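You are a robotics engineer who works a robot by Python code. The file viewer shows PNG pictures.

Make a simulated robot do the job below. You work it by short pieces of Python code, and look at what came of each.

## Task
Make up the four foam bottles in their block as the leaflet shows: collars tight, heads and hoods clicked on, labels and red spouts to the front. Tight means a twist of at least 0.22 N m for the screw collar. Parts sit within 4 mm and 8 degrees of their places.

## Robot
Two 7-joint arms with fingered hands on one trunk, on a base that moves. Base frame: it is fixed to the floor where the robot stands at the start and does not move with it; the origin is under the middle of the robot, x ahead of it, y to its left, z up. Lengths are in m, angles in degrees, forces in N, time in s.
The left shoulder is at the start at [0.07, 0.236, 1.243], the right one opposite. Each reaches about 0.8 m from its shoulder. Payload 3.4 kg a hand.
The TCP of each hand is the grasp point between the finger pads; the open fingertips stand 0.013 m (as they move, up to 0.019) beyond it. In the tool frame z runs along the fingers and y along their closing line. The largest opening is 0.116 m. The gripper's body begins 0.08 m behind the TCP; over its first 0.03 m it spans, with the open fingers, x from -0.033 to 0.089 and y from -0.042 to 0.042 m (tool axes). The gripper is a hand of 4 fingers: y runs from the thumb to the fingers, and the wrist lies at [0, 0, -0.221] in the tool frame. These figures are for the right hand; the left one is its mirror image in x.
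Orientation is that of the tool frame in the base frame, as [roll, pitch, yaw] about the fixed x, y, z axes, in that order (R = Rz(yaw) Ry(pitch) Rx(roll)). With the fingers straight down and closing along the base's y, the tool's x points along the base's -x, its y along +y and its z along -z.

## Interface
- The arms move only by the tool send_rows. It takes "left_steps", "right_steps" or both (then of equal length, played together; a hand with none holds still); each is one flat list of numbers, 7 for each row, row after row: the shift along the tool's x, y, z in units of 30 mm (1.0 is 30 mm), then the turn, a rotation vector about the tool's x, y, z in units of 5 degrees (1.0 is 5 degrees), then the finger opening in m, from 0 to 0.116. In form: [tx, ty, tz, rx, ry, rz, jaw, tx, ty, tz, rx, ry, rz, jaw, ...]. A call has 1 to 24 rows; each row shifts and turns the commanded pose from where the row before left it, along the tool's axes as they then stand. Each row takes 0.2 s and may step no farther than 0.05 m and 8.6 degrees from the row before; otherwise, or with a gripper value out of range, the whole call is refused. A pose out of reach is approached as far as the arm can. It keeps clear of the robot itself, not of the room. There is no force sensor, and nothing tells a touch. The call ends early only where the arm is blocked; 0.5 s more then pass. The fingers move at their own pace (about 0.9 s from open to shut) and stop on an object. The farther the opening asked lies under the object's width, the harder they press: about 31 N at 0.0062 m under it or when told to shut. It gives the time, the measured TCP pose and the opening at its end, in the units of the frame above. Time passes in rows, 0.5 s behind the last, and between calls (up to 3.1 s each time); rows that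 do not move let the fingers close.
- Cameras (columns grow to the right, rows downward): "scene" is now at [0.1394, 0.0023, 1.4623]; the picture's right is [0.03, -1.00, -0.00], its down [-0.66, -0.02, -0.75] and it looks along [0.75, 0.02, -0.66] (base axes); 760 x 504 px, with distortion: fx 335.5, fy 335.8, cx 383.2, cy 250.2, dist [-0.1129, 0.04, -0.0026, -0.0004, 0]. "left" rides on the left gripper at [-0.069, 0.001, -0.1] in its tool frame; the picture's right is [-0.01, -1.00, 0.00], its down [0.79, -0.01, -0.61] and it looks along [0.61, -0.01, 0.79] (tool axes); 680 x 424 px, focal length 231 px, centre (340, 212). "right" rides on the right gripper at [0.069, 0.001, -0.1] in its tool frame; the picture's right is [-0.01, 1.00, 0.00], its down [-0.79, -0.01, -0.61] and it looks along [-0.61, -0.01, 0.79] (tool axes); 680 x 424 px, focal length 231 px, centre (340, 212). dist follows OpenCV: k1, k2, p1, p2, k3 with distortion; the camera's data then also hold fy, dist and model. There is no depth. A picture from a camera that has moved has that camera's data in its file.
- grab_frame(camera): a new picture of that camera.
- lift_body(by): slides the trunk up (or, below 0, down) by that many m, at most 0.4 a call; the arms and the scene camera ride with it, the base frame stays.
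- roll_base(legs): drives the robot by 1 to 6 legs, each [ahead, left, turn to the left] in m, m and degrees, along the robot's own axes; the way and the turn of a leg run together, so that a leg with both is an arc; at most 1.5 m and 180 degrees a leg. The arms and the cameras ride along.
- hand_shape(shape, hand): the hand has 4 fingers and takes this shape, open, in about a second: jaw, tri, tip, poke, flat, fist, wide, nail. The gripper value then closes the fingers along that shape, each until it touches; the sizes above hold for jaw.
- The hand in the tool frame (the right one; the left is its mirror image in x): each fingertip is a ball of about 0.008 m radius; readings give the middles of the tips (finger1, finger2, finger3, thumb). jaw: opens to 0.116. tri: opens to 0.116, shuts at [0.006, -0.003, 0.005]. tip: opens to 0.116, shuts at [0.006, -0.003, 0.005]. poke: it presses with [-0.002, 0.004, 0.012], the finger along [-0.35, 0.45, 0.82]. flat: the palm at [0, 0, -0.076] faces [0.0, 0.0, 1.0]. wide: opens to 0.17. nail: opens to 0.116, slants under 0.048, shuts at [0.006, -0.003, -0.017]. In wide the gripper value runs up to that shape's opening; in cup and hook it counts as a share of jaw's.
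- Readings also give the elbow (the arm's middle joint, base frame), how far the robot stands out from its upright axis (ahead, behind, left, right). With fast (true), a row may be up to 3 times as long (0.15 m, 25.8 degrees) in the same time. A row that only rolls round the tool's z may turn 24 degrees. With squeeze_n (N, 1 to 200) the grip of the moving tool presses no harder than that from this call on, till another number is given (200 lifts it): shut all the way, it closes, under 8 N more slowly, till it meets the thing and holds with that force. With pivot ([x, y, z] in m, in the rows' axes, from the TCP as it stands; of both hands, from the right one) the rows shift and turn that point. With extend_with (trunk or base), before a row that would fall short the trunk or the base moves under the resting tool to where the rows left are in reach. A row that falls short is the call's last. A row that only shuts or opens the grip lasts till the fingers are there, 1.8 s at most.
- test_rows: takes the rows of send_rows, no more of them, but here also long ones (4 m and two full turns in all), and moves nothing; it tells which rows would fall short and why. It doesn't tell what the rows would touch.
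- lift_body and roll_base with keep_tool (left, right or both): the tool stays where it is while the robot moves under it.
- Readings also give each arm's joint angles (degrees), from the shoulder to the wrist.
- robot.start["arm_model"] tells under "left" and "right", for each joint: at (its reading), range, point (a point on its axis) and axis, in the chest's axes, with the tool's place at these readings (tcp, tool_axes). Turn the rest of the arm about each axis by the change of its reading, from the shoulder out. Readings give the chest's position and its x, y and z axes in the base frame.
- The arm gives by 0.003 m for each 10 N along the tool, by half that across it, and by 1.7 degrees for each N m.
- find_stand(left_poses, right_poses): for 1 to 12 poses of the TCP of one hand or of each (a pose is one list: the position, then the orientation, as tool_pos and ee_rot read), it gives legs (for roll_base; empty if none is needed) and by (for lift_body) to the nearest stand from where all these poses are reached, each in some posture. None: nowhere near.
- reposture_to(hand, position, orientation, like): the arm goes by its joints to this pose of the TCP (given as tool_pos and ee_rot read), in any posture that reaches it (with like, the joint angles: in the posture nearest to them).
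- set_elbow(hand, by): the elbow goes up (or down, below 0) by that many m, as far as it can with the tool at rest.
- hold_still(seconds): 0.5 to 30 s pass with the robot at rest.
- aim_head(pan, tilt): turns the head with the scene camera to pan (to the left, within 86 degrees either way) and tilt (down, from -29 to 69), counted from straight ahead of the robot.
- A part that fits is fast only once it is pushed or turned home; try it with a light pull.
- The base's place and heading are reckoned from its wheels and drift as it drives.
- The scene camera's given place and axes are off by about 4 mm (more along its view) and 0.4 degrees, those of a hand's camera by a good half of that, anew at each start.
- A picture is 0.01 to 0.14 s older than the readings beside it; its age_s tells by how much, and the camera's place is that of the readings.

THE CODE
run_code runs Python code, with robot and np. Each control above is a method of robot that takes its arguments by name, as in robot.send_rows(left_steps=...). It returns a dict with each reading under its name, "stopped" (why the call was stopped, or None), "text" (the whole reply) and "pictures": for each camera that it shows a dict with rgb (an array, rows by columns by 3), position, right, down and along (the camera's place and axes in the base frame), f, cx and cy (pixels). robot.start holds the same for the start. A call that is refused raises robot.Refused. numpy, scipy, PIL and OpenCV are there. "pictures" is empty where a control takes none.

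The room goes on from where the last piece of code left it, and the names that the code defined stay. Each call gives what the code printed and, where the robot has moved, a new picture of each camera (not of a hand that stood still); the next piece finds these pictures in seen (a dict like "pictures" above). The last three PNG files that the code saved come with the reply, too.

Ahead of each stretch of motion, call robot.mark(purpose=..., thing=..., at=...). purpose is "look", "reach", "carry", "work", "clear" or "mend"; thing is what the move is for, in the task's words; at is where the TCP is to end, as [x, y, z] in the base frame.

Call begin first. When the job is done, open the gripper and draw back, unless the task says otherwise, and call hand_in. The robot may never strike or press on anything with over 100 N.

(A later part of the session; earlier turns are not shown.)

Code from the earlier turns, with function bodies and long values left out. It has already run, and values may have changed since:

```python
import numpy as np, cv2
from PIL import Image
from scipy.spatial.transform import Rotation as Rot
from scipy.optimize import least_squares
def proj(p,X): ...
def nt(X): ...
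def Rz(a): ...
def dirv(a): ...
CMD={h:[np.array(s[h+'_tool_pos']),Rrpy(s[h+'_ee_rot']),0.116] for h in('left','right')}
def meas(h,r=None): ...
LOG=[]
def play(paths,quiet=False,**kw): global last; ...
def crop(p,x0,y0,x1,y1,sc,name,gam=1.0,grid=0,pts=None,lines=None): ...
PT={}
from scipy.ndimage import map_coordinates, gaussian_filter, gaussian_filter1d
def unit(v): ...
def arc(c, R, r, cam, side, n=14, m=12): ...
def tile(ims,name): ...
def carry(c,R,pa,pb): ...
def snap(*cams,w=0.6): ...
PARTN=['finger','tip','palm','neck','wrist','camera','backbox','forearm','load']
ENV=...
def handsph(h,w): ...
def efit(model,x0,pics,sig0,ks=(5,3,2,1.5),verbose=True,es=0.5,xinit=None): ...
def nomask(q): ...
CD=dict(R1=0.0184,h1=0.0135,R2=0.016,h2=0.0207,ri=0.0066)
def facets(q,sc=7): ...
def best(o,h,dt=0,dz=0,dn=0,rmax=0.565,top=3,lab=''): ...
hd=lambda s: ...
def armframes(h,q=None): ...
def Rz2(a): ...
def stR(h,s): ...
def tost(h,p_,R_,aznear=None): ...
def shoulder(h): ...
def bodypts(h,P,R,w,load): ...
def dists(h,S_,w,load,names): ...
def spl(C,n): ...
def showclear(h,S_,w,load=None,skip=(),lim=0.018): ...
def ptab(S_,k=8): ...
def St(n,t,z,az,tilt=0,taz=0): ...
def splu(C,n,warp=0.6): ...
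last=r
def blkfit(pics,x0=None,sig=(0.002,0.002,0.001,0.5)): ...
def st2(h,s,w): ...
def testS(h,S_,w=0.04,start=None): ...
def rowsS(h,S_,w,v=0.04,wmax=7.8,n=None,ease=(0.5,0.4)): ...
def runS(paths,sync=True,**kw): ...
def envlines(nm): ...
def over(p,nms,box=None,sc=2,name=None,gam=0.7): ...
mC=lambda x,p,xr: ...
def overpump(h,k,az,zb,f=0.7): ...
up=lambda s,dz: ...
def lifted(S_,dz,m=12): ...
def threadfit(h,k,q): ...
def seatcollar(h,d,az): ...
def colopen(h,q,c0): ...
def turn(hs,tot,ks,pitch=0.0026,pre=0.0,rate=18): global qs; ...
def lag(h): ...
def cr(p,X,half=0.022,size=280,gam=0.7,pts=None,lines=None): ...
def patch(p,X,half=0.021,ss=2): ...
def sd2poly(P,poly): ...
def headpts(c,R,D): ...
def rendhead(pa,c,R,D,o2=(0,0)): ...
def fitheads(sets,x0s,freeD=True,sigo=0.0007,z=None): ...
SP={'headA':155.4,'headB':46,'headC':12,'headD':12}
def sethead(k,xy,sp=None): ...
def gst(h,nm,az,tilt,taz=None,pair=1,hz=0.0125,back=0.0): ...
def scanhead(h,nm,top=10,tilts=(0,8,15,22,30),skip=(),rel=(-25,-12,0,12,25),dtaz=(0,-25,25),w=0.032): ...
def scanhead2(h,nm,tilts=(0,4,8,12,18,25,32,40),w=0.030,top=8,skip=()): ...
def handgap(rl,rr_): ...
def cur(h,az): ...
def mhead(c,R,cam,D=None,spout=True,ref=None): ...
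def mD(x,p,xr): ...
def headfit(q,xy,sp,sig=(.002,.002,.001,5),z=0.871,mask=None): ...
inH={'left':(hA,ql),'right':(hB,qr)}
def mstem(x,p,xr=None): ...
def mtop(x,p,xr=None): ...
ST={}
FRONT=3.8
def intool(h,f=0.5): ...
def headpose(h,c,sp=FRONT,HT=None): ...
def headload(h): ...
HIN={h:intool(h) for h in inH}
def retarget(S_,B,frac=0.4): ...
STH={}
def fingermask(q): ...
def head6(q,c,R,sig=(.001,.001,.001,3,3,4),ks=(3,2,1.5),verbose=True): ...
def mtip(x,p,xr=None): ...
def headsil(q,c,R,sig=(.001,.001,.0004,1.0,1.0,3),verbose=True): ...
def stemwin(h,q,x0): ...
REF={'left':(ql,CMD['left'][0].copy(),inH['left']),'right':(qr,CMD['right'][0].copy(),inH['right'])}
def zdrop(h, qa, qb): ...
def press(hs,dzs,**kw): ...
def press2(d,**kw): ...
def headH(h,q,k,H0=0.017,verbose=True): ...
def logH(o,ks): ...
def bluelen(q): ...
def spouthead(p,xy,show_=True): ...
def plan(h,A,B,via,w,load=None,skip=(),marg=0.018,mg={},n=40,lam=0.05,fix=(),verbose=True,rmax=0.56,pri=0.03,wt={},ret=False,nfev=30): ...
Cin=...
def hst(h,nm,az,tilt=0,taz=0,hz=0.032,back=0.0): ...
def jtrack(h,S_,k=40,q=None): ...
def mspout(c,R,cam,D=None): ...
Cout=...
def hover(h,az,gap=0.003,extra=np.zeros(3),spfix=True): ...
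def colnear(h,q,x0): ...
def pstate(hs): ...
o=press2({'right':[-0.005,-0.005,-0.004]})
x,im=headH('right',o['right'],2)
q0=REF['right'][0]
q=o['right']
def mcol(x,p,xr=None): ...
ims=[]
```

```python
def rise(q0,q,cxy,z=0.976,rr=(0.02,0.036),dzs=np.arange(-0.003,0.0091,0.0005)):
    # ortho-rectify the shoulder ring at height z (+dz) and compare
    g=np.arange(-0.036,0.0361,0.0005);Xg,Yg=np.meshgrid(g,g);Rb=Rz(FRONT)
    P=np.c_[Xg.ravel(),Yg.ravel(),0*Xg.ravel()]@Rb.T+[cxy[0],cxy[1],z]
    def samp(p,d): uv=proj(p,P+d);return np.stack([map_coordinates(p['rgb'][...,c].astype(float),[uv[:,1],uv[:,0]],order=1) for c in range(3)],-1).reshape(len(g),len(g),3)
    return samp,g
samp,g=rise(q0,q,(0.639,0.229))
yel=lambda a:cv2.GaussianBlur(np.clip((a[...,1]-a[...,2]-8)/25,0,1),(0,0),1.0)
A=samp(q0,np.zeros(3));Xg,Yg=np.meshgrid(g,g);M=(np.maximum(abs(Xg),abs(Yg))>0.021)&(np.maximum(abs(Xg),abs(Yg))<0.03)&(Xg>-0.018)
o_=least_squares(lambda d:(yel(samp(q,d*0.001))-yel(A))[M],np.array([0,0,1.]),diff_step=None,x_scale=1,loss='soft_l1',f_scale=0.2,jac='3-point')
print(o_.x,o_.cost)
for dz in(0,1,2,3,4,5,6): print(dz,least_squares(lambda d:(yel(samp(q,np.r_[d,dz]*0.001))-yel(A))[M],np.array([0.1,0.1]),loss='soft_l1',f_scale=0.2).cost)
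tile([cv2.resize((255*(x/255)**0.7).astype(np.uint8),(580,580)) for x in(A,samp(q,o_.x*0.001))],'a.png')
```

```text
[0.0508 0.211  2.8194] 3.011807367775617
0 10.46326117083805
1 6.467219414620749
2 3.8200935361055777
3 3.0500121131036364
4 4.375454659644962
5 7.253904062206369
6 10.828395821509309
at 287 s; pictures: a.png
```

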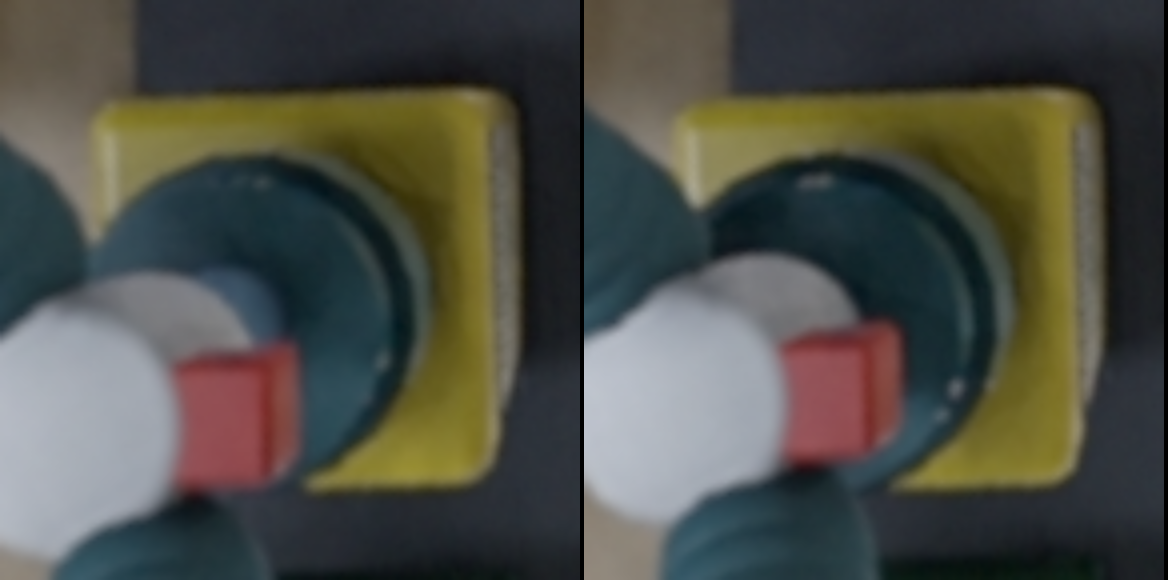

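```python
ENV['H2']=[('cyl',np.array([0.6389,0.2288,1.0325]),0.009,0.0105),('box',np.array([0.6389,0.2288,1.0365])+Rz(FRONT)@[0.011,0,0],Rz(FRONT),np.array([0.0045]*3))]
out=scanhead2('right','headD',top=14)
print(last['right_joint angles'],cur('right',-26))
print(Cin,Cout)
```

```text
right headD
   19 wall/tip az 12 rel 36 pair -1 tilt 40 taz -168 reach 0.50
   19 wall/tip az -168 rel 216 pair 1 tilt 40 taz -168 reach 0.50
   15 wall/tip az 3 rel 27 pair -1 tilt 40 taz -177 reach 0.49
   15 wall/tip az -177 rel 207 pair 1 tilt 40 taz -177 reach 0.49
   13 wall/tip az -6 rel 18 pair -1 tilt 40 taz 174 reach 0.49
   13 wall/tip az 174 rel 198 pair 1 tilt 40 taz 174 reach 0.49
   11 wall/tip az -15 rel 9 pair -1 tilt 40 taz 165 reach 0.49
   11 wall/tip az 165 rel 189 pair 1 tilt 40 taz 165 reach 0.49
   11 wall/finger az -33 rel -9 pair -1 tilt 40 taz 147 reach 0.50
   11 wall/finger az 147 rel 171 pair 1 tilt 40 taz 147 reach 0.50
   11 wall/tip az -24 rel 0 pair -1 tilt 40 taz 156 reach 0.49
   11 wall/tip az 156 rel 180 pair 1 tilt 40 taz 156 reach 0.49
   7 wall/finger az -42 rel -18 pair -1 tilt 40 taz 138 reach 0.51
   7 wall/finger az 138 rel 162 pair 1 tilt 40 taz 138 reach 0.51
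[97.6, -3.0, -92.8, 90.0, -85.6, 86.4, 40.5] [  0.6221   0.238    1.0419 -25.4755  -2.7372  -1.2123]
[[  0.7745   0.014    1.08    30.     -24.4537  -5.1978]
 [  0.8453   0.0092   1.0471  22.1891 -59.3639  -5.2229]
 [  0.905    0.0301   1.0063  14.6832 -59.5407 -14.8939]
 [  0.9372   0.0405   0.9648 -25.0849 -26.1803 -41.0041]
 [  0.9042  -0.0108   0.9097 -51.7618   2.9369 -33.7511]
 [  0.922    0.0081   0.8932 -37.4768 -11.2443 -12.7165]
 [  0.8962   0.009    0.8888 -24.      -3.2361  -2.3511]] [[  0.898    0.0081   0.8885 -24.      -3.2361  -2.3511]
 [  0.898    0.0081   0.8965 -24.      -3.2361  -2.3511]
 [  0.9035   0.0068   0.8778 -30.0611  -5.4509  -1.473 ]
 [  0.9429   0.0402   0.9344 -27.9394 -25.9645 -29.2984]
 [  0.8946   0.065    1.0214 -11.1465 -42.3828 -28.8627]
 [  0.8573   0.0799   1.0275 -18.2501 -42.6773 -26.3841]
 [  0.7195   0.167    1.049  -25.5017 -18.2805  -9.9514]
 [  0.6603   0.217    1.0572 -26.4264  -4.1633  -1.934 ]
 [  0.6546   0.2219   1.0574 -26.5356  -2.7592  -1.1615]]
at 287 s; pictures: none, as the robot has not moved
```

```python
seen_={}
for o_ in out:
    kk=(o_[3],o_[4])
    if kk in seen_: continue
    seen_[kk]=1;print('   %.0f %s az %.0f rel %d pair %d tilt %d taz %.0f reach %.2f'%o_)
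print()
for az in(-24,-33,-42,-51,-60,-69):
    b=[o_ for o_ in out if o_[2]==az and o_[4]==1][:3]
    for o_ in b: print('   %.0f %s az %.0f rel %d pair %d tilt %d taz %.0f reach %.2f'%o_)
print(np.round(handsph('right',0.03),3))
p=snap('scene')[0]
over(p,['headD','hoodD','ledge','rack','wall','sidewall'],name='a.png')
```

```text
19 wall/tip az 12 rel 36 pair -1 tilt 40 taz -168 reach 0.50
   19 wall/tip az -168 rel 216 pair 1 tilt 40 taz -168 reach 0.50
   15 wall/tip az 3 rel 27 pair -1 tilt 40 taz -177 reach 0.49
   15 wall/tip az -177 rel 207 pair 1 tilt 40 taz -177 reach 0.49
   13 wall/tip az -6 rel 18 pair -1 tilt 40 taz 174 reach 0.49
   13 wall/tip az 174 rel 198 pair 1 tilt 40 taz 174 reach 0.49
   11 wall/tip az -15 rel 9 pair -1 tilt 40 taz 165 reach 0.49
   11 wall/tip az 165 rel 189 pair 1 tilt 40 taz 165 reach 0.49
   11 wall/finger az -33 rel -9 pair -1 tilt 40 taz 147 reach 0.50
   11 wall/finger az 147 rel 171 pair 1 tilt 40 taz 147 reach 0.50
   11 wall/tip az -24 rel 0 pair -1 tilt 40 taz 156 reach 0.49
   11 wall/tip az 156 rel 180 pair 1 tilt 40 taz 156 reach 0.49
   7 wall/finger az -42 rel -18 pair -1 tilt 40 taz 138 reach 0.51
   7 wall/finger az 138 rel 162 pair 1 tilt 40 taz 138 reach 0.51
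   3 wall/finger az -51 rel -27 pair -1 tilt 40 taz 129 reach 0.53
   3 wall/finger az 129 rel 153 pair 1 tilt 40 taz 129 reach 0.53
   0 wall/finger az 120 rel 144 pair 1 tilt 40 taz 120 reach 0.54
   0 wall/finger az -60 rel -36 pair -1 tilt 40 taz 120 reach 0.54

[[-0.019 -0.034 -0.069  0.01   0.   ]
 [-0.019 -0.041 -0.055  0.01   0.   ]
 [-0.019 -0.049 -0.042  0.01   0.   ]
 [-0.019 -0.042 -0.03   0.009  0.   ]
 [-0.019 -0.036 -0.019  0.009  0.   ]
 [-0.019 -0.029 -0.007  0.009  0.   ]
 [-0.019 -0.023  0.005  0.008  1.   ]
 [-0.019  0.034 -0.069  0.01   0.   ]
 [-0.019  0.041 -0.055  0.01   0.   ]
 [-0.019  0.049 -0.042  0.01   0.   ]
 [-0.019  0.042 -0.03   0.009  0.   ]
 [-0.019  0.036 -0.019  0.009  0.   ]
 [-0.019  0.029 -0.007  0.009  0.   ]
 [-0.019  0.023  0.005  0.008  1.   ]
 [ 0.019 -0.034 -0.069  0.01   0.   ]
 [ 0.019 -0.041 -0.055  0.01   0.   ]
 [ 0.019 -0.049 -0.042  0.01   0.   ]
 [ 0.019 -0.042 -0.03   0.009  0.   ]
 [ 0.019 -0.036 -0.019  0.009  0.   ]
 [ 0.019 -0.029 -0.007  0.009  0.   ]
 [ 0.019 -0.023  0.005  0.008  1.   ]
 [ 0.019  0.034 -0.069  0.01   0.   ]
 [ 0.019  0.041 -0.055  0.01   0.   ]
 [ 0.019  0.049 -0.042  0.01   0.   ]
 [ 0.019  0.042 -0.03   0.009  0.   ]
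 [ 0.019  0.036 -0.019  0.009  0.   ]
 [ 0.019  0.029 -0.007  0.009  0.   ]
 [ 0.019  0.023  0.005  0.008  1.   ]
 [-0.018 -0.027 -0.093  0.015  2.   ]
 [-0.018 -0.027 -0.108  0.015  2.   ]
 [-0.018 -0.009 -0.093  0.015  2.   ]
 [-0.018 -0.009 -0.108  0.015  2.   ]
 [-0.018  0.009 -0.093  0.015  2.   ]
 [-0.018  0.009 -0.108  0.015  2.   ]
 [-0.018  0.027 -0.093  0.015  2.   ]
 [-0.018  0.027 -0.108  0.015  2.   ]
 [ 0.    -0.027 -0.093  0.015  2.   ]
 [ 0.    -0.027 -0.108  0.015  2.   ]
 [ 0.    -0.009 -0.093  0.015  2.   ]
 [ 0.    -0.009 -0.108  0.015  2.   ]
 [ 0.     0.009 -0.093  0.015  2.   ]
 [ 0.     0.009 -0.108  0.015  2.   ]
 [ 0.     0.027 -0.093  0.015  2.   ]
 [ 0.     0.027 -0.108  0.015  2.   ]
 [ 0.018 -0.027 -0.093  0.015  2.   ]
 [ 0.018 -0.027 -0.108  0.015  2.   ]
 [ 0.018 -0.009 -0.093  0.015  2.   ]
 [ 0.018 -0.009 -0.108  0.015  2.   ]
 [ 0.018  0.009 -0.093  0.015  2.   ]
 [ 0.018  0.009 -0.108  0.015  2.   ]
 [ 0.018  0.027 -0.093  0.015  2.   ]
 [ 0.018  0.027 -0.108  0.015  2.   ]
 [ 0.     0.    -0.14   0.037  3.   ]
 [ 0.     0.    -0.16   0.037  3.   ]
 [ 0.     0.    -0.18   0.037  3.   ]
 [ 0.     0.    -0.221  0.048  4.   ]
 [ 0.073  0.    -0.097  0.017  5.   ]
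 [ 0.075  0.    -0.11   0.017  5.   ]
 [ 0.04   0.    -0.11   0.009  5.   ]
 [ 0.055  0.    -0.11   0.009  5.   ]
 [-0.042  0.    -0.12   0.012  6.   ]
 [-0.042  0.    -0.145  0.012  6.   ]
 [ 0.086  0.    -0.112  0.006  5.   ]
 [ 0.078  0.    -0.124  0.006  5.   ]
 [ 0.05   0.    -0.124  0.004  5.   ]]
at 287 s; pictures: a.png
```

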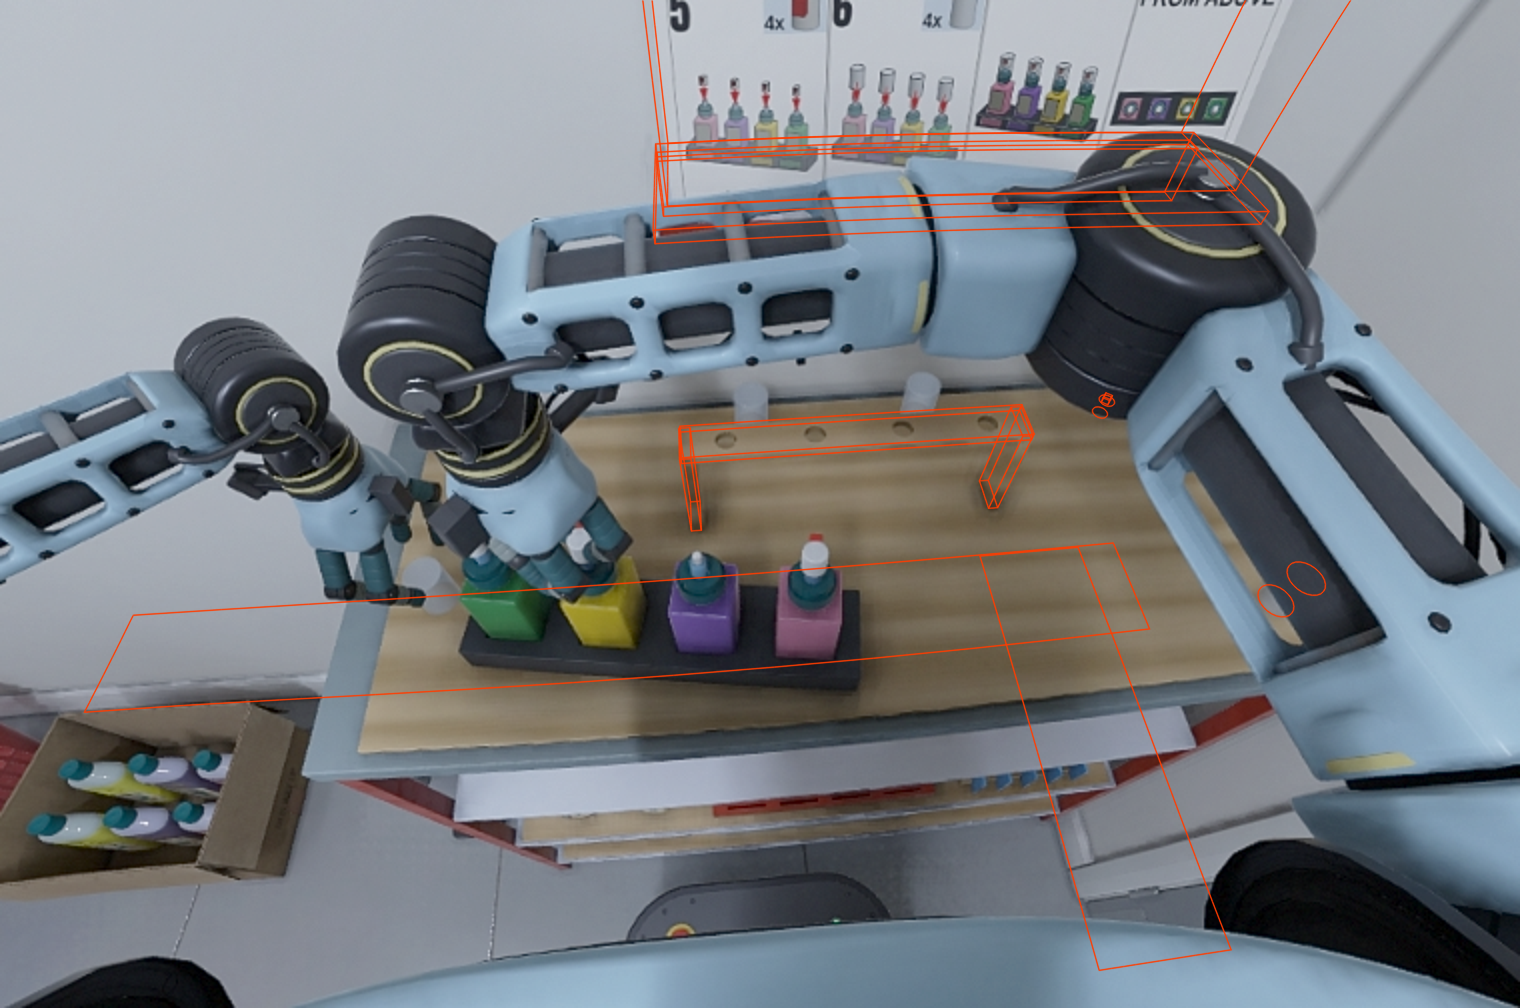

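```python
h='right';S_=[];key=[]
for az in range(-60,-20,3):
    for ti in(0,2,4,5,6,7,8,9,10):
        for ta in (range(100,280,10) if ti else[0]):
            s=gst(h,'headD',az,ti,ta,1,hz=0.0135);R_=stR(h,s)[0]
            if abs(R_[2,1])>np.sin(np.radians(6.1)): continue
            S_.append(s);key.append((az,ti,ta,np.degrees(np.arcsin(R_[2,1]))))
S_=np.array(S_);names=['wall','ledge','sidewall','table'];D,tag,L=dists(h,S_,0.030,None,names)
M=np.array([D[k].min(1) for k in names]).T*1000
ok=np.where(M[:,3]>1.0)[0];ok=ok[np.argsort(-M[ok,:2].min(1))]
for i in ok[:12]: print(np.round(key[i],1),np.round(M[i],1),PARTN[int(tag[D['wall'][i].argmin()])],PARTN[int(tag[D['ledge'][i].argmin()])],'L %.3f'%L[i])
print(nt(shoulder('right')),last.get('chest_pos'),[k for k in last.keys()])
```

```text
[-36.    6.  220.   -5.8] [ 12.4  10.6 104.8   1.2] camera forearm L 0.572
[-39.    4.  160.   -1.3] [ 10.8  10.6 112.8   1.5] camera forearm L 0.572
[-39.    5.  200.   -4.3] [ 12.6  10.5 107.2   1.1] finger forearm L 0.570
[-39.    4.  170.   -1.9] [ 11.5  10.5 111.6   1.4] camera forearm L 0.572
[-39.    6.  220.   -5.9] [ 13.   10.5 102.9   1.4] finger forearm L 0.572
[-42.    5.  200.   -4.4] [ 11.1  10.4 105.4   1.2] finger forearm L 0.571
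[-39.    4.  180.   -2.5] [ 11.7  10.3 110.2   1.4] finger forearm L 0.572
[-36.    5.  210.   -4.6] [ 11.3  10.3 107.3   1.3] camera forearm L 0.572
[-45.    6.  210.   -5.8] [ 10.3  10.6 101.4   1.2] finger forearm L 0.570
[-42.    6.  220.   -5.9] [ 11.4  10.3 101.1   1.6] finger forearm L 0.572
[-36.   6. 230.  -6.] [ 11.2  10.3 103.1   1.8] camera forearm L 0.575
[-33.    6.  220.   -5.7] [ 10.3  10.8 106.8   1. ] camera forearm L 0.571
[ 0.357  -0.2477  1.2421] None ['stopped', 'text', 't', 'left_tool_pos', 'left_ee_rot', 'left_opening', 'left_shape', 'left_fingertips', 'left_joint angles', 'left_elbow', 'right_tool_pos', 'right_ee_rot', 'right_opening', 'right_shape', 'right_fingertips', 'right_joint angles', 'right_elbow', "right joints allow a turn about the tool's z of", 'trunk travel left (down, up)', 'robot x, y, heading', 'stands out', 'chest position', 'chest axes', 'head pan, tilt', 'pictures']
at 287 s; pictures: none, as the robot has not moved
```

```python
h='right'
G=gst(h,'headD',-39,4.5,185,1,hz=0.0135)
A0=cur(h,-26);A1=up(A0,-0.0045);A2=up(A1,0.04)
Pre=G.copy();Pre[:3]+=-0.04*dirv(-25)+[0,0,0.018];Pre[4:]=14*dirv(180)[:2]
print(nt(G[:3]),nt(Pre[:3]),nt(A2[:3]))
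via=[up(A2,0.02)+np.r_[0.01,-0.03,0,0,0,0],St(0.68,-0.15,1.10,-30,5,190),St(0.72,-0.34,1.04,-35,12,180),St(0.79,-0.43,0.94,-38,15,180)]
S1,C1_=plan(h,A2,Pre,via,0.032,ret=True,marg=0.03)
ptab(S1,10)
S2=splu(np.array([Pre,(Pre+G)/2+np.r_[0,0,0.001,0,0,0],G]),30,0);showclear(h,S2,0.030)
full=np.vstack([A1[None],S1,S2]);testS(h,full);jtrack(h,full);print(last['trunk travel left (down, up)'],last['chest position'])
```

```text
[ 0.8907 -0.451   0.8879] [ 0.8589 -0.4268  0.9059] [0.6583 0.1012 1.0774]
right clear: table/tip 14@99, ledge/wrist 15@99 | reach max 0.495
   nt [0.658 0.101 1.077] az -25 tilt 3.0 taz -156
   nt [0.667 0.033 1.091] az -26 tilt 4.8 taz -159
   nt [ 0.675 -0.041  1.093] az -28 tilt 7.0 taz -160
   nt [ 0.683 -0.111  1.085] az -29 tilt 9.4 taz -160
   nt [ 0.692 -0.183  1.068] az -30 tilt 12.1 taz -161
   nt [ 0.704 -0.248  1.045] az -32 tilt 14.9 taz -161
   nt [ 0.721 -0.313  1.013] az -33 tilt 17.9 taz -162
   nt [ 0.748 -0.366  0.975] az -35 tilt 20.1 taz -163
   nt [ 0.797 -0.405  0.936] az -37 tilt 18.9 taz -168
   nt [ 0.859 -0.427  0.906] az -39 tilt 14.0 taz 180
right clear: table/tip 1@96, headD/tip 5@83, ledge/forearm 9@83, table/finger 11@96, headD/finger 12@93, wall/finger 12@96, wall/camera 13@96, ledge/wrist 14@10 | reach max 0.570
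right every row is in reach
right fingertips at the last pose, as now bent (base frame): [[0.971, -0.276, 0.885], [0.947, -0.245, 0.886], [0.953, -0.238, 0.886], [0.988, -0.255, 0.887]]
right q min [  78.   -3. -103.   33. -107.   57.  -44.] max [102.  85. -88. 131. -81.  91.  39.] end [ 78.  38. -99.  33. -81.  69. -44.] elbow t [-0.518 -0.205] z min 1.190 err 0.0001
[-0.75, 0.19] [0.2863, 0.0498, 1.2419]
at 287 s; pictures: scene
```

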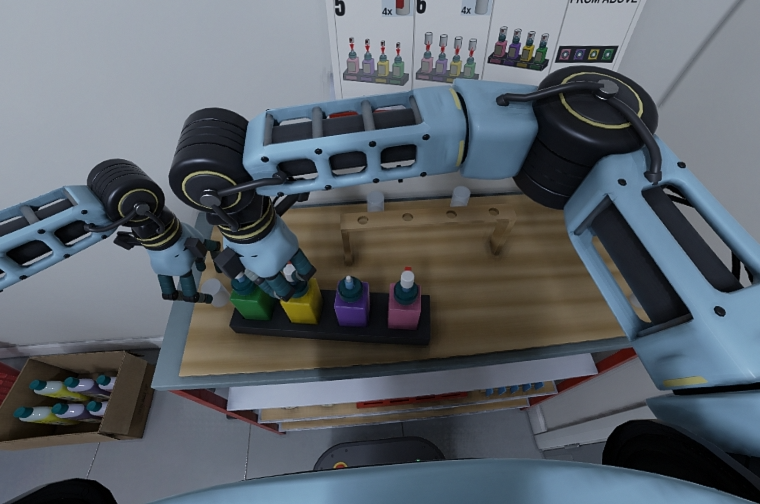

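```python
def swivel(h,r):
    p_,R_=meas(h,r);wr=p_-R_[:,2]*0.221;C=np.array(r['chest position']);ax=np.array(r['chest axes']).reshape(3,3)
    sh=shoulder(h)+(C-np.array(last['chest position']));el=np.array(r[h+'_elbow']);u=unit(wr-sh);e=el-sh;e-=u*(e@u)
    o=unit(np.cross([0,0,1.],u))*(1 if h=='left' else -1);v=np.cross(u,o);v*=np.sign(v[2])
    return np.r_[nt(wr),np.linalg.norm(wr-sh),np.degrees(np.arctan2(e@v,e@o)),np.linalg.norm(e),nt(el),C[2]]
prev=None
for r in LOG[-75:]:
    for hh in('right',):
        s=swivel(hh,r)
        if prev is None or np.abs(s[:3]-prev[:3]).max()>0.02: print(round(r['t']),np.round(s,3));prev=s
```

```text
105 [ 0.77  -0.518  1.111  0.528  9.119  0.122  0.478 -0.481  1.201  1.243]
113 [ 0.647 -0.076  1.299  0.362 -1.403  0.224  0.578 -0.37   1.263  1.246]
114 [ 0.646 -0.077  1.244  0.357 -2.09   0.228  0.58  -0.374  1.237  1.246]
120 [ 0.649 -0.078  1.22   0.36  -1.967  0.226  0.577 -0.375  1.227  1.245]
154 [ 0.648 -0.078  1.274  0.36  -3.607  0.225  0.578 -0.372  1.244  1.247]
161 [ 0.794 -0.387  1.127  0.473  3.37   0.168  0.505 -0.473  1.203  1.246]
164 [ 0.866 -0.352  1.109  0.536  3.336  0.114  0.573 -0.411  1.19   1.246]
170 [ 0.662 -0.18   1.28   0.315 -5.967  0.241  0.54  -0.454  1.239  1.252]
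206 [ 0.657  0.003  1.271  0.394 -6.932  0.215  0.628 -0.3    1.229  1.243]
207 [ 0.66   0.004  1.239  0.396 -6.624  0.212  0.627 -0.298  1.216  1.243]
214 [  0.66    0.006   1.218   0.397 -18.317   0.213   0.616  -0.296   1.166   1.244]
239 [ 0.709 -0.25   1.143  0.369 -2.9    0.227  0.502 -0.476  1.194  1.25 ]
240 [ 0.713 -0.251  1.109  0.384 -3.287  0.216  0.505 -0.466  1.178  1.25 ]
250 [ 0.649 -0.086  1.275  0.335 -2.782  0.237  0.594 -0.388  1.249  1.25 ]
251 [ 0.615 -0.057  1.268  0.324 -2.734  0.239  0.608 -0.359  1.24   1.24 ]
265 [ 0.636 -0.14   1.223  0.3   -3.702  0.245  0.559 -0.433  1.221  1.246]
270 [ 0.838 -0.3    1.109  0.502  6.744  0.15   0.568 -0.421  1.199  1.244]
272 [ 0.863 -0.187  1.11   0.527 17.964  0.126  0.616 -0.339  1.22   1.244]
277 [ 0.737 -0.196  1.152  0.396 10.192  0.213  0.564 -0.433  1.241  1.246]
280 [ 0.675  0.076  1.277  0.458  8.107  0.181  0.63  -0.227  1.284  1.241]
282 [ 0.645  0.098  1.271  0.452  7.925  0.185  0.627 -0.21   1.28   1.241]
at 287 s; pictures: none, as the robot has not moved
```

```python
h='right'
A1=up(A0,-0.004)
robot.mark(purpose='clear',thing='head on the yellow bottle',at=[float(x) for x in A2[:3]])
play({h:[list(st2(h,A1,0.008)),list(st2(h,A1,0.032))]},quiet=True)
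print(last['right_opening'])
robot.mark(purpose='reach',thing='last head, for the purple bottle',at=[float(x) for x in Pre[:3]])
Sx=np.vstack([np.linspace(A1,A2,12)[:-1],S1])
runS({h:(Sx,0.032,[0.025,0.04,0.045,0.045,0.04,0.025])})
q=snap('right')[0];x,im=headfit(q,PT['headD'],SP['headD'],sig=(.004,.004,.001,8))
p=snap('scene')[0]
tile([im,cr(p,np.array([0.6389,0.2288,1.03]),half=0.05,size=600)],'a.png')
```

```text
0.0328
right pos [ 0.9286 -0.2353  0.9064] nt [ 0.8579 -0.4262  0.9064] err mm [-1.1  0.4  0.5] rot err [-0.13  0.02  0.23] open 0.0329 q [82.6, 59.2, -101.8, 75.7, -97.2, 59.4, -18.8] elbow nt [ 0.5165 -0.4692  1.2174]
t 293.6 stopped None chest [0.2879, 0.0488, 1.2433]
fit [  0.9812  -0.2659   0.8723 -24.4073] 
 sd [0.0001 0.0001 0.0004 0.4952] n 64 med res px 0.2
at 294 s; pictures: scene, right, a.png
```

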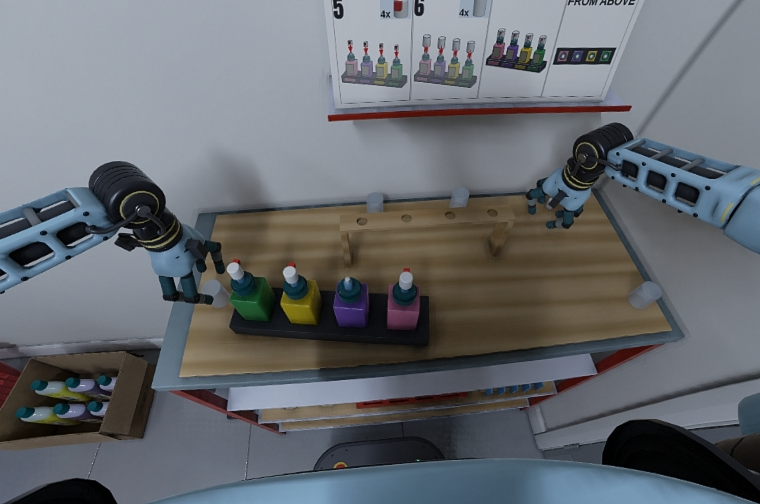

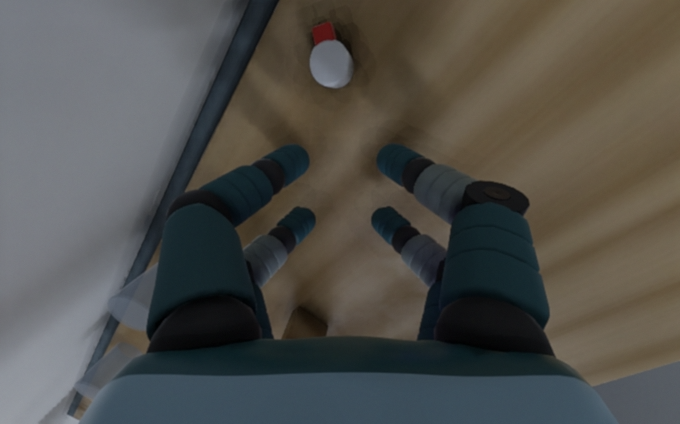

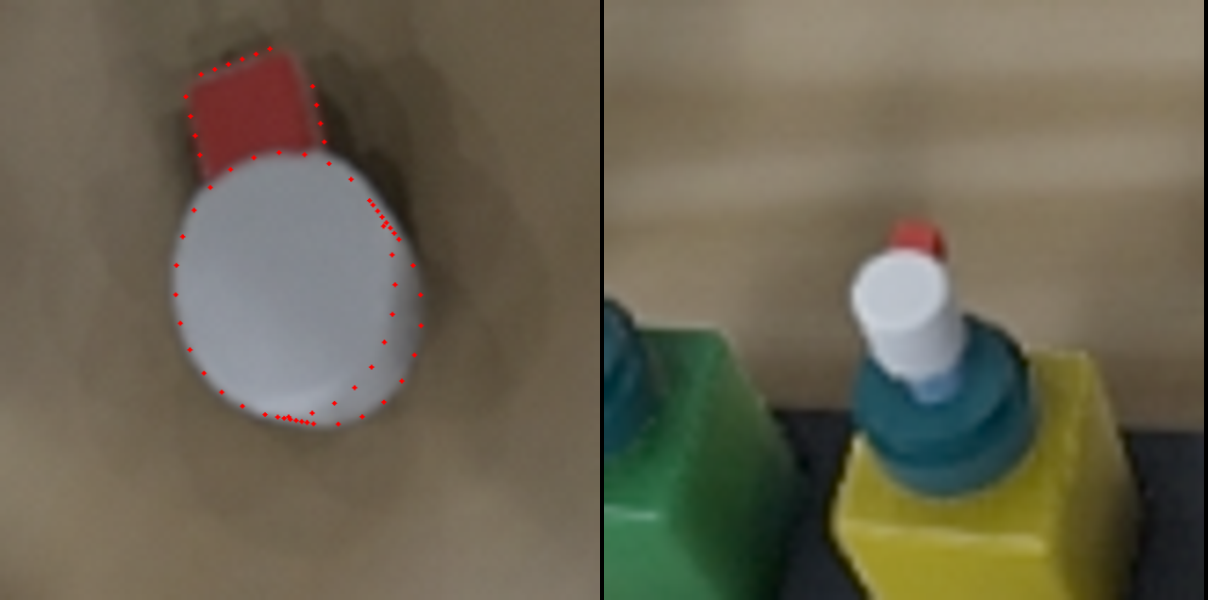

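```python
h='right';sethead('headD',x[:2],x[3])
G=gst(h,'headD',-39,4.0,185,1,hz=0.0141);A=cur(h,-39)
Gm=G.copy();Gm[:3]+=-0.018*dirv(-37)+[0,0,0.007];Gm[4:]=(A[4:]+G[4:])/2
S2=splu(np.array([A,Gm,G]),30,0);showclear(h,S2,0.031)
robot.mark(purpose='reach',thing='last head, for the purple bottle',at=[float(v) for v in G[:3]])
runS({h:(S2,0.031,[0.018,0.014,0.008],4.0)})
q=snap('right')[0];x,im=headfit(q,PT['headD'],SP['headD'],sig=(.002,.002,.001,3))
print('in tool',np.round((np.r_[x[:2],x[2]+0.0141]-q['tcp'][0])@q['tcp'][1]*1000,1));print(last['right_fingertips'])
p=snap('scene')[0]
tile([im,crop(p,520,90,660,240,4,None,0.8)],'a.png')
```

```text
right clear: table/tip 2@96, headD/tip 6@96, ledge/forearm 9@83, wall/finger 12@96, wall/camera 12@96, headD/finger 12@96, table/finger 12@96, ledge/wrist 14@6 | reach max 0.571
right pos [ 0.9648 -0.2549  0.8888] nt [ 0.8891 -0.453   0.8888] err mm [-1.4 -0.9  0.2] rot err [-0.14 -0.05  0.17] open 0.0306 q [78.1, 39.4, -97.7, 35.8, -83.4, 69.5, -42.7] elbow nt [ 0.5817 -0.4029  1.1954]
t 295.7 stopped None chest [0.2883, 0.049, 1.2433]
fit [  0.9828  -0.2658   0.869  -24.3182] 
 sd [0.0001 0.0001 0.0004 0.4834] n 60 med res px 0.33
in tool [20.5 -1.3  6.8]
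[[0.0196, 0.0234, 0.0052], [-0.0193, 0.0241, 0.0049], [-0.019, -0.0227, 0.0051], [0.0184, -0.0234, 0.0053]]
at 296 s; pictures: scene, right, a.png
```

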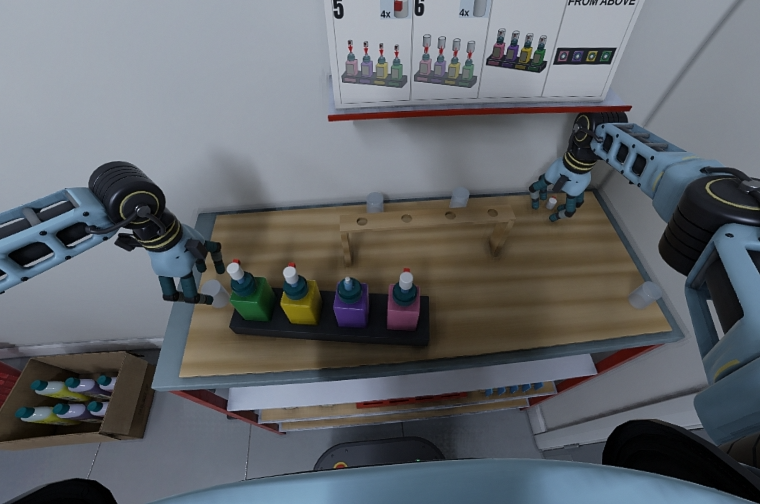

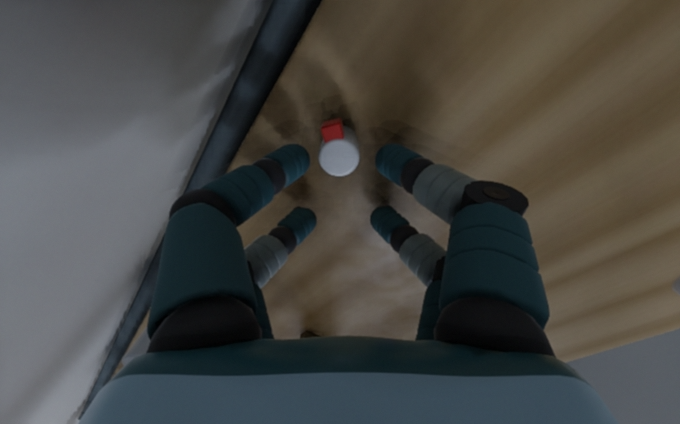

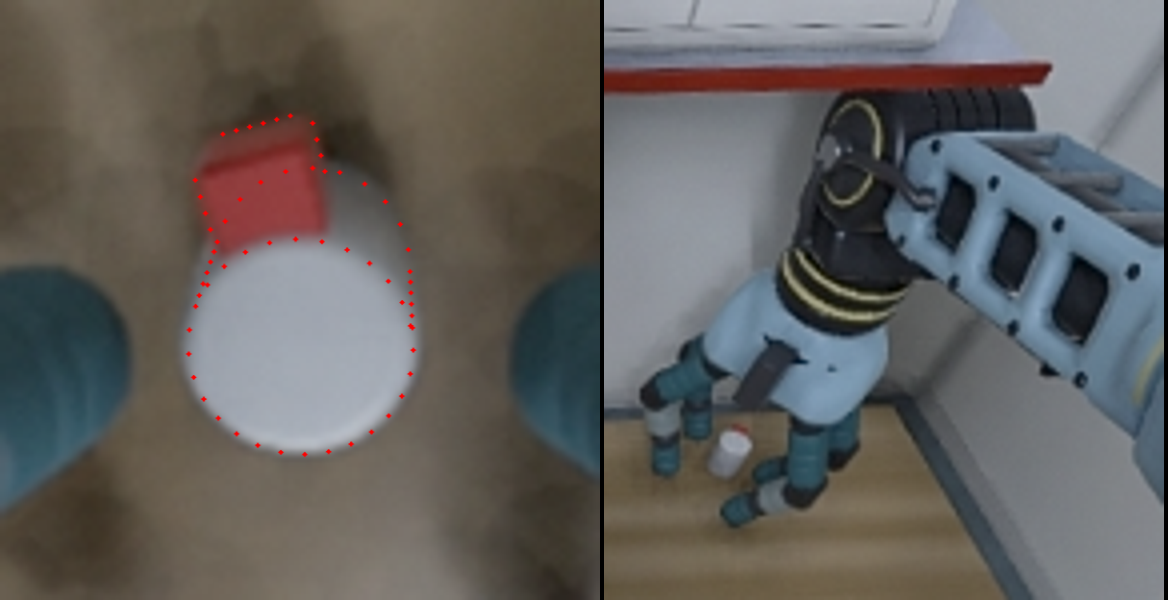

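```python
h='right';R_=CMD[h][1];d=R_@np.array([0.0016,-0.0012,0]);d[2]=0
G2=cur(h,-39);G2[:3]+=d
robot.mark(purpose='reach',thing='last head, for the purple bottle',at=[float(v) for v in G2[:3]])
play({h:[list(st2(h,G2,0.026)),list(st2(h,G2,0.008))]},squeeze_n=15)
print(last['right_fingertips'])
q=snap('right')[0];hh,im=head6(q,np.r_[x[:2],0.870],Rz(x[3]),sig=(.002,.002,.001,2,2,4));inH[h]=(hh,q);Image.fromarray(im).save('a.png')
```

```text
right pos [ 0.9662 -0.2545  0.8898] nt [ 0.8906 -0.4529  0.8898] err mm [-2.  -0.5  1.2] rot err [-0.16  0.1   0.26] open 0.0175 q [77.9, 38.4, -97.5, 34.0, -83.1, 69.7, -43.7] elbow nt [ 0.5852 -0.3969  1.1922]
t 297.0 stopped None chest [0.2883, 0.0491, 1.2433]
[[0.0189, 0.0135, 0.0032], [-0.0194, 0.0046, 0.0001], [-0.0196, -0.0057, -0.0004], [0.0187, -0.0148, 0.0026]]
head [ 0.983  -0.2663  0.8692] tilt [-0.6  0.4] spout -22.9 in tool [19.5  0.4  7.2]
at 297 s; pictures: scene, right, a.png
```

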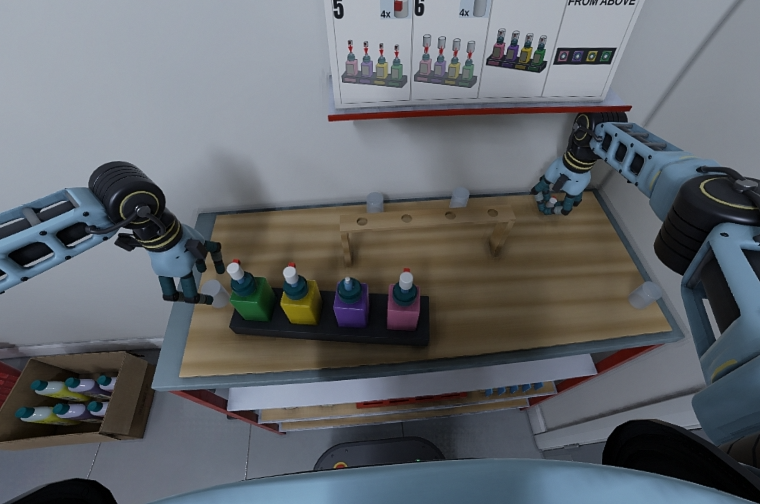

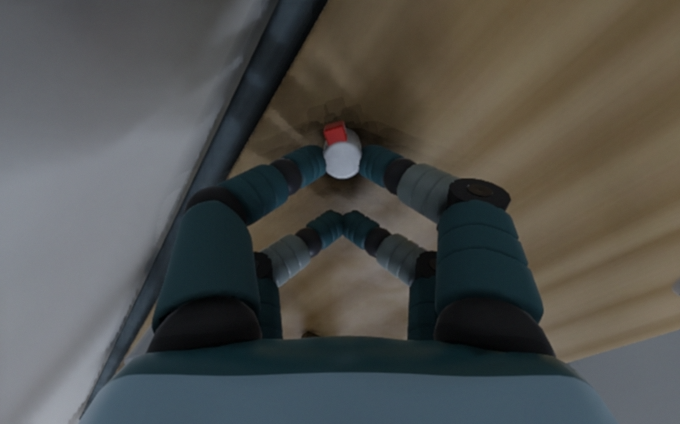

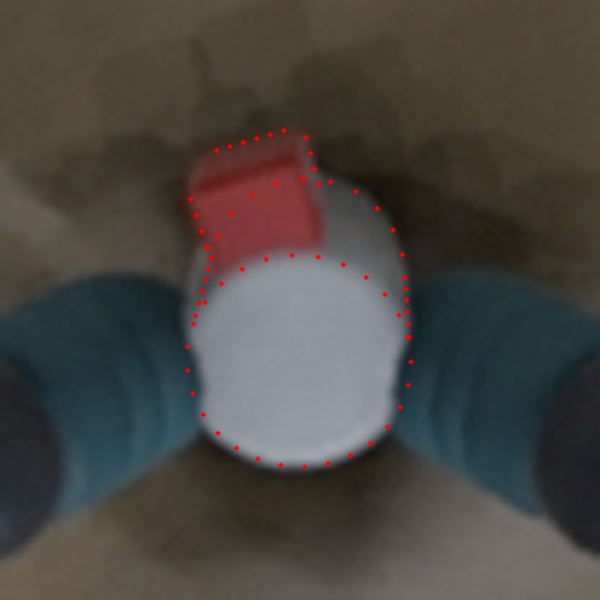

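```python
h='right';ENV.pop('headD',None);HIN[h]=intool(h);print(HIN[h])
tgt=np.r_[ST[3][:2]+[0.002,0],1.029]
p_,R_=headpose(h,tgt+[0,0,0.003]);B0=tost(h,p_,R_,-12);print(B0)
P1=B0.copy();P1[:3]+=0.037*dirv(B0[3])+[0,0,0.011]
A=cur(h,-39);A1=A.copy();A1[:3]+=[-0.006,0.003,0.005];A1[4:]+=[-1.5,0]
via=[St(0.84,-0.425,0.912,-37,12,182),St(0.76,-0.37,0.97,-32,15,185),St(0.70,-0.24,1.06,-24,10,190),St(0.69,-0.09,1.085,-16,5,190),up(P1,0.02)+np.r_[0,-0.015,0,0,0,0]]
S1,C1_=plan(h,A1,P1,via,0.016,headload(h),ret=True,marg=0.03);ptab(S1,10)
Sx=np.vstack([A[None],S1]);testS(h,Sx,0.008);jtrack(h,Sx);
```

```text
(array([0.0189, 0.001 , 0.0206]), array([[ 0.9602, -0.2757,  0.0438],
       [-0.2737, -0.9607, -0.0467],
       [ 0.055 ,  0.0328, -0.9979]]))
[  0.6245   0.1497   1.0518 -12.1601  -3.0193  -2.086 ]
right clear: table/load 3@0, ledge/forearm 6@0, table/tip 7@0, table/finger 17@1, wall/finger 18@0 | reach max 0.560
   nt [ 0.887 -0.449  0.894] az -39 tilt 5.5 taz -176
   nt [ 0.841 -0.44   0.913] az -36 tilt 17.4 taz -167
   nt [ 0.795 -0.406  0.949] az -31 tilt 19.3 taz -165
   nt [ 0.76  -0.365  0.984] az -28 tilt 17.7 taz -164
   nt [ 0.732 -0.313  1.018] az -25 tilt 15.1 taz -163
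   nt [ 0.714 -0.257  1.044] az -22 tilt 12.3 taz -162
   nt [ 0.702 -0.194  1.065] az -20 tilt 9.4 taz -161
   nt [ 0.694 -0.131  1.08 ] az -18 tilt 6.8 taz -160
   nt [ 0.687 -0.064  1.086] az -15 tilt 4.4 taz -155
   nt [ 0.676 -0.001  1.063] az -12 tilt 3.7 taz -145
right every row is in reach
right fingertips at the last pose, as now bent (base frame): [[0.674, 0.124, 1.06], [0.639, 0.14, 1.061], [0.641, 0.151, 1.062], [0.68, 0.152, 1.061]]
right q min [  78.   19. -101.   30. -103.   55.  -46.] max [100.  81. -89. 127. -82.  91.  23.] end [ 98.  19. -90. 107. -85.  88.  23.] elbow t [-0.515 -0.309] z min 1.189 err 0.0002
at 297 s; pictures: scene
```

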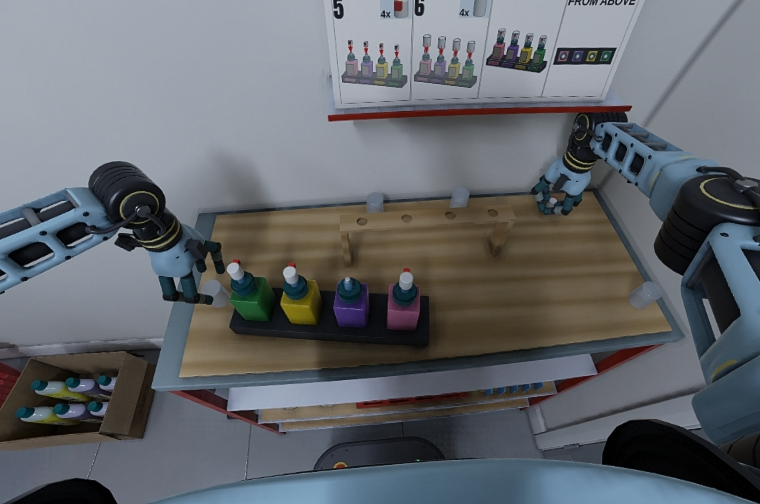

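```python
h='right'
robot.mark(purpose='carry',thing='head to the purple bottle',at=[float(v) for v in P1[:3]])
runS({h:(Sx,0.008,[0.012,0.03,0.04,0.042,0.042,0.035,0.02],6.0)})
q=snap('right')[0]
hh,im=head6(q,*carry(*inH[h][0],inH[h][1],q),sig=(.0006,.0006,.002,3,3,3));inH[h]=(hh,q)
xs=efit(mtip,np.r_[tgt,0,0],[fingermask(q)],[.003,.003,.0005,1,1],ks=(5,4,3,2,1.5));STH[h]=xs
tile([im,cr(q,xs[:3]-[0,0,0.008],size=600,pts=np.vstack([a for a,b in mtip(xs,q)]))],'a.png')
```

```text
right pos [0.658  0.1416 1.0626] nt [ 0.6731 -0.0006  1.0626] err mm [-2.6 -0.3 -0.2] rot err [-0.07  0.03  0.12] open 0.0172 q [98.9, 18.6, -90.6, 107.4, -84.8, 88.1, 23.1] elbow nt [ 0.6242 -0.3117  1.282 ]
t 302.4 stopped None chest [0.2867, 0.0475, 1.2422]
head [0.6796 0.1377 1.0415] tilt [0.3 0.6] spout 7.0 in tool [20.2  0.2  8.8]
fit [ 0.6445  0.1455  1.029   0.0731 -0.0305] 
 sd [0.0004 0.0002 0.0005 0.9792 0.9984] n 15 med res px 0.22
at 302 s; pictures: scene, right, a.png
```

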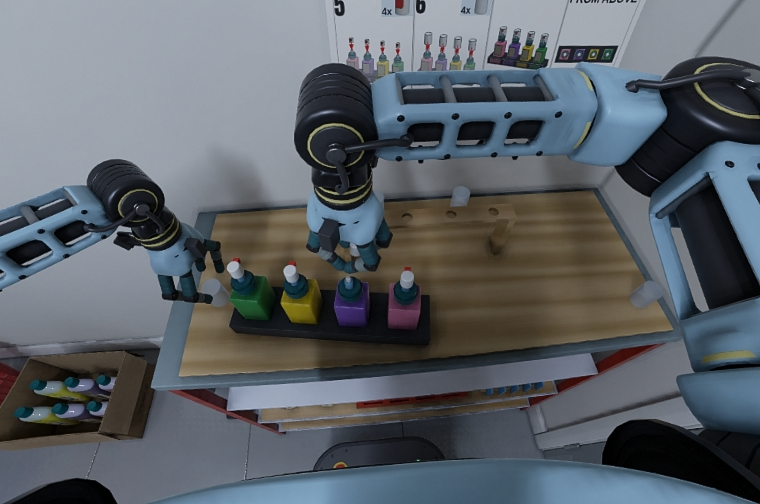

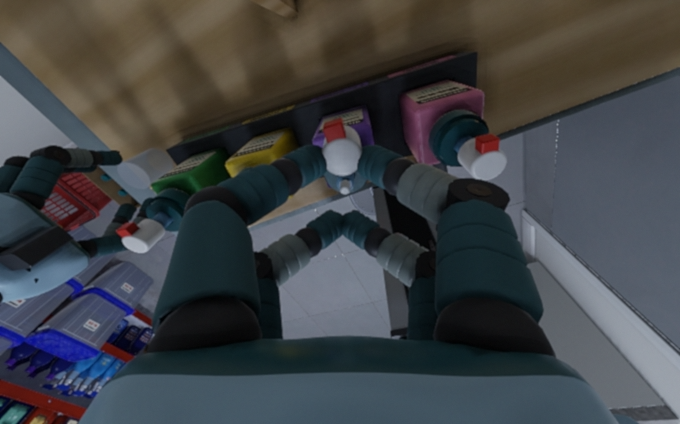

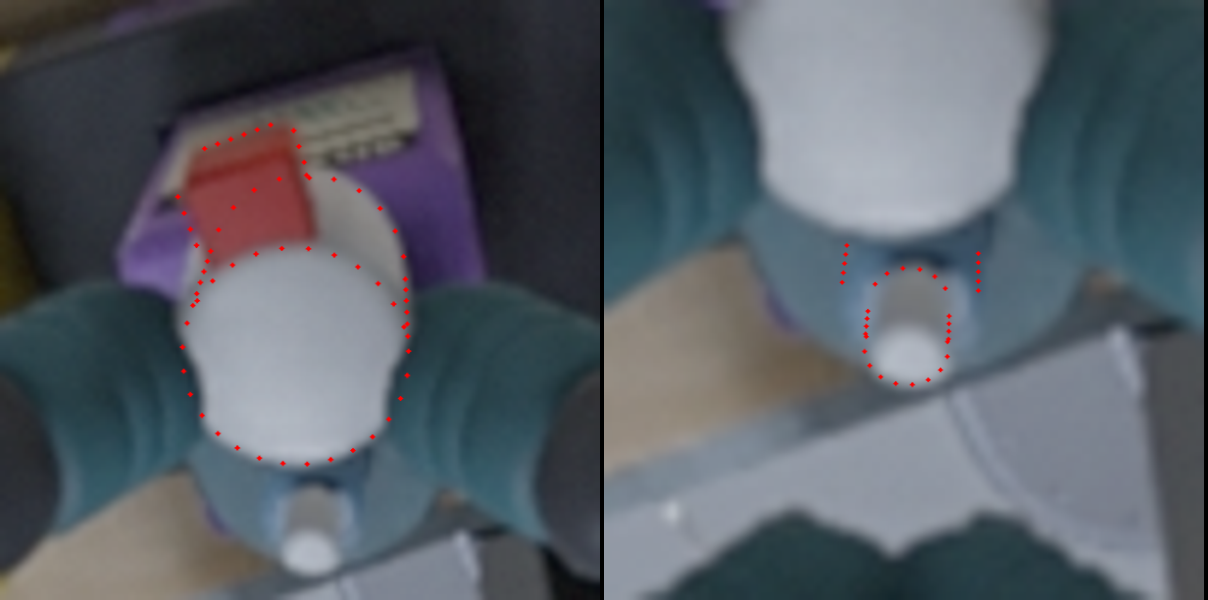

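```python
h='right'
robot.mark(purpose='carry',thing='head onto the purple bottle',at=[float(v) for v in B0[:3]])
hover(h,-12)
q=snap('right')[0]
hh,im=head6(q,*carry(*inH[h][0],inH[h][1],q),sig=(.0006,.0006,.002,2,2,3));inH[h]=(hh,q)
xc,pts=colnear(h,q,STH[h]);print('collar',xc,'head-stem',np.round((hh[0]-STH[h][:3])*1000,1))
tile([im,cr(q,np.r_[xc,1.0065],half=0.03,size=600,pts=pts),cr(snap('scene')[0],STH[h][:3],half=0.03,size=600)],'a.png')
```

```text
move [-34.8   8.9  -9.6] turn -3.2
right clear: P3/load 5@97 | reach max 0.393
right pos [0.624  0.1497 1.054 ] nt [0.6415 0.0145 1.054 ] err mm [-1.8 -1.1  0.8] rot err [-0.29 -0.01 -0.01] open 0.0172 q [98.6, 15.5, -92.0, 111.3, -85.8, 86.6, 33.1] elbow nt [ 0.6243 -0.2958  1.2837]
t 303.7 stopped None chest [0.2863, 0.0484, 1.2464]
head [0.6454 0.145  1.0328] tilt [-0.2  0.3] spout 1.2 in tool [20.7  0.1  8.1]
collar [0.645  0.1448] head-stem [ 0.9 -0.5  3.8]
at 304 s; pictures: scene, right, a.png
```

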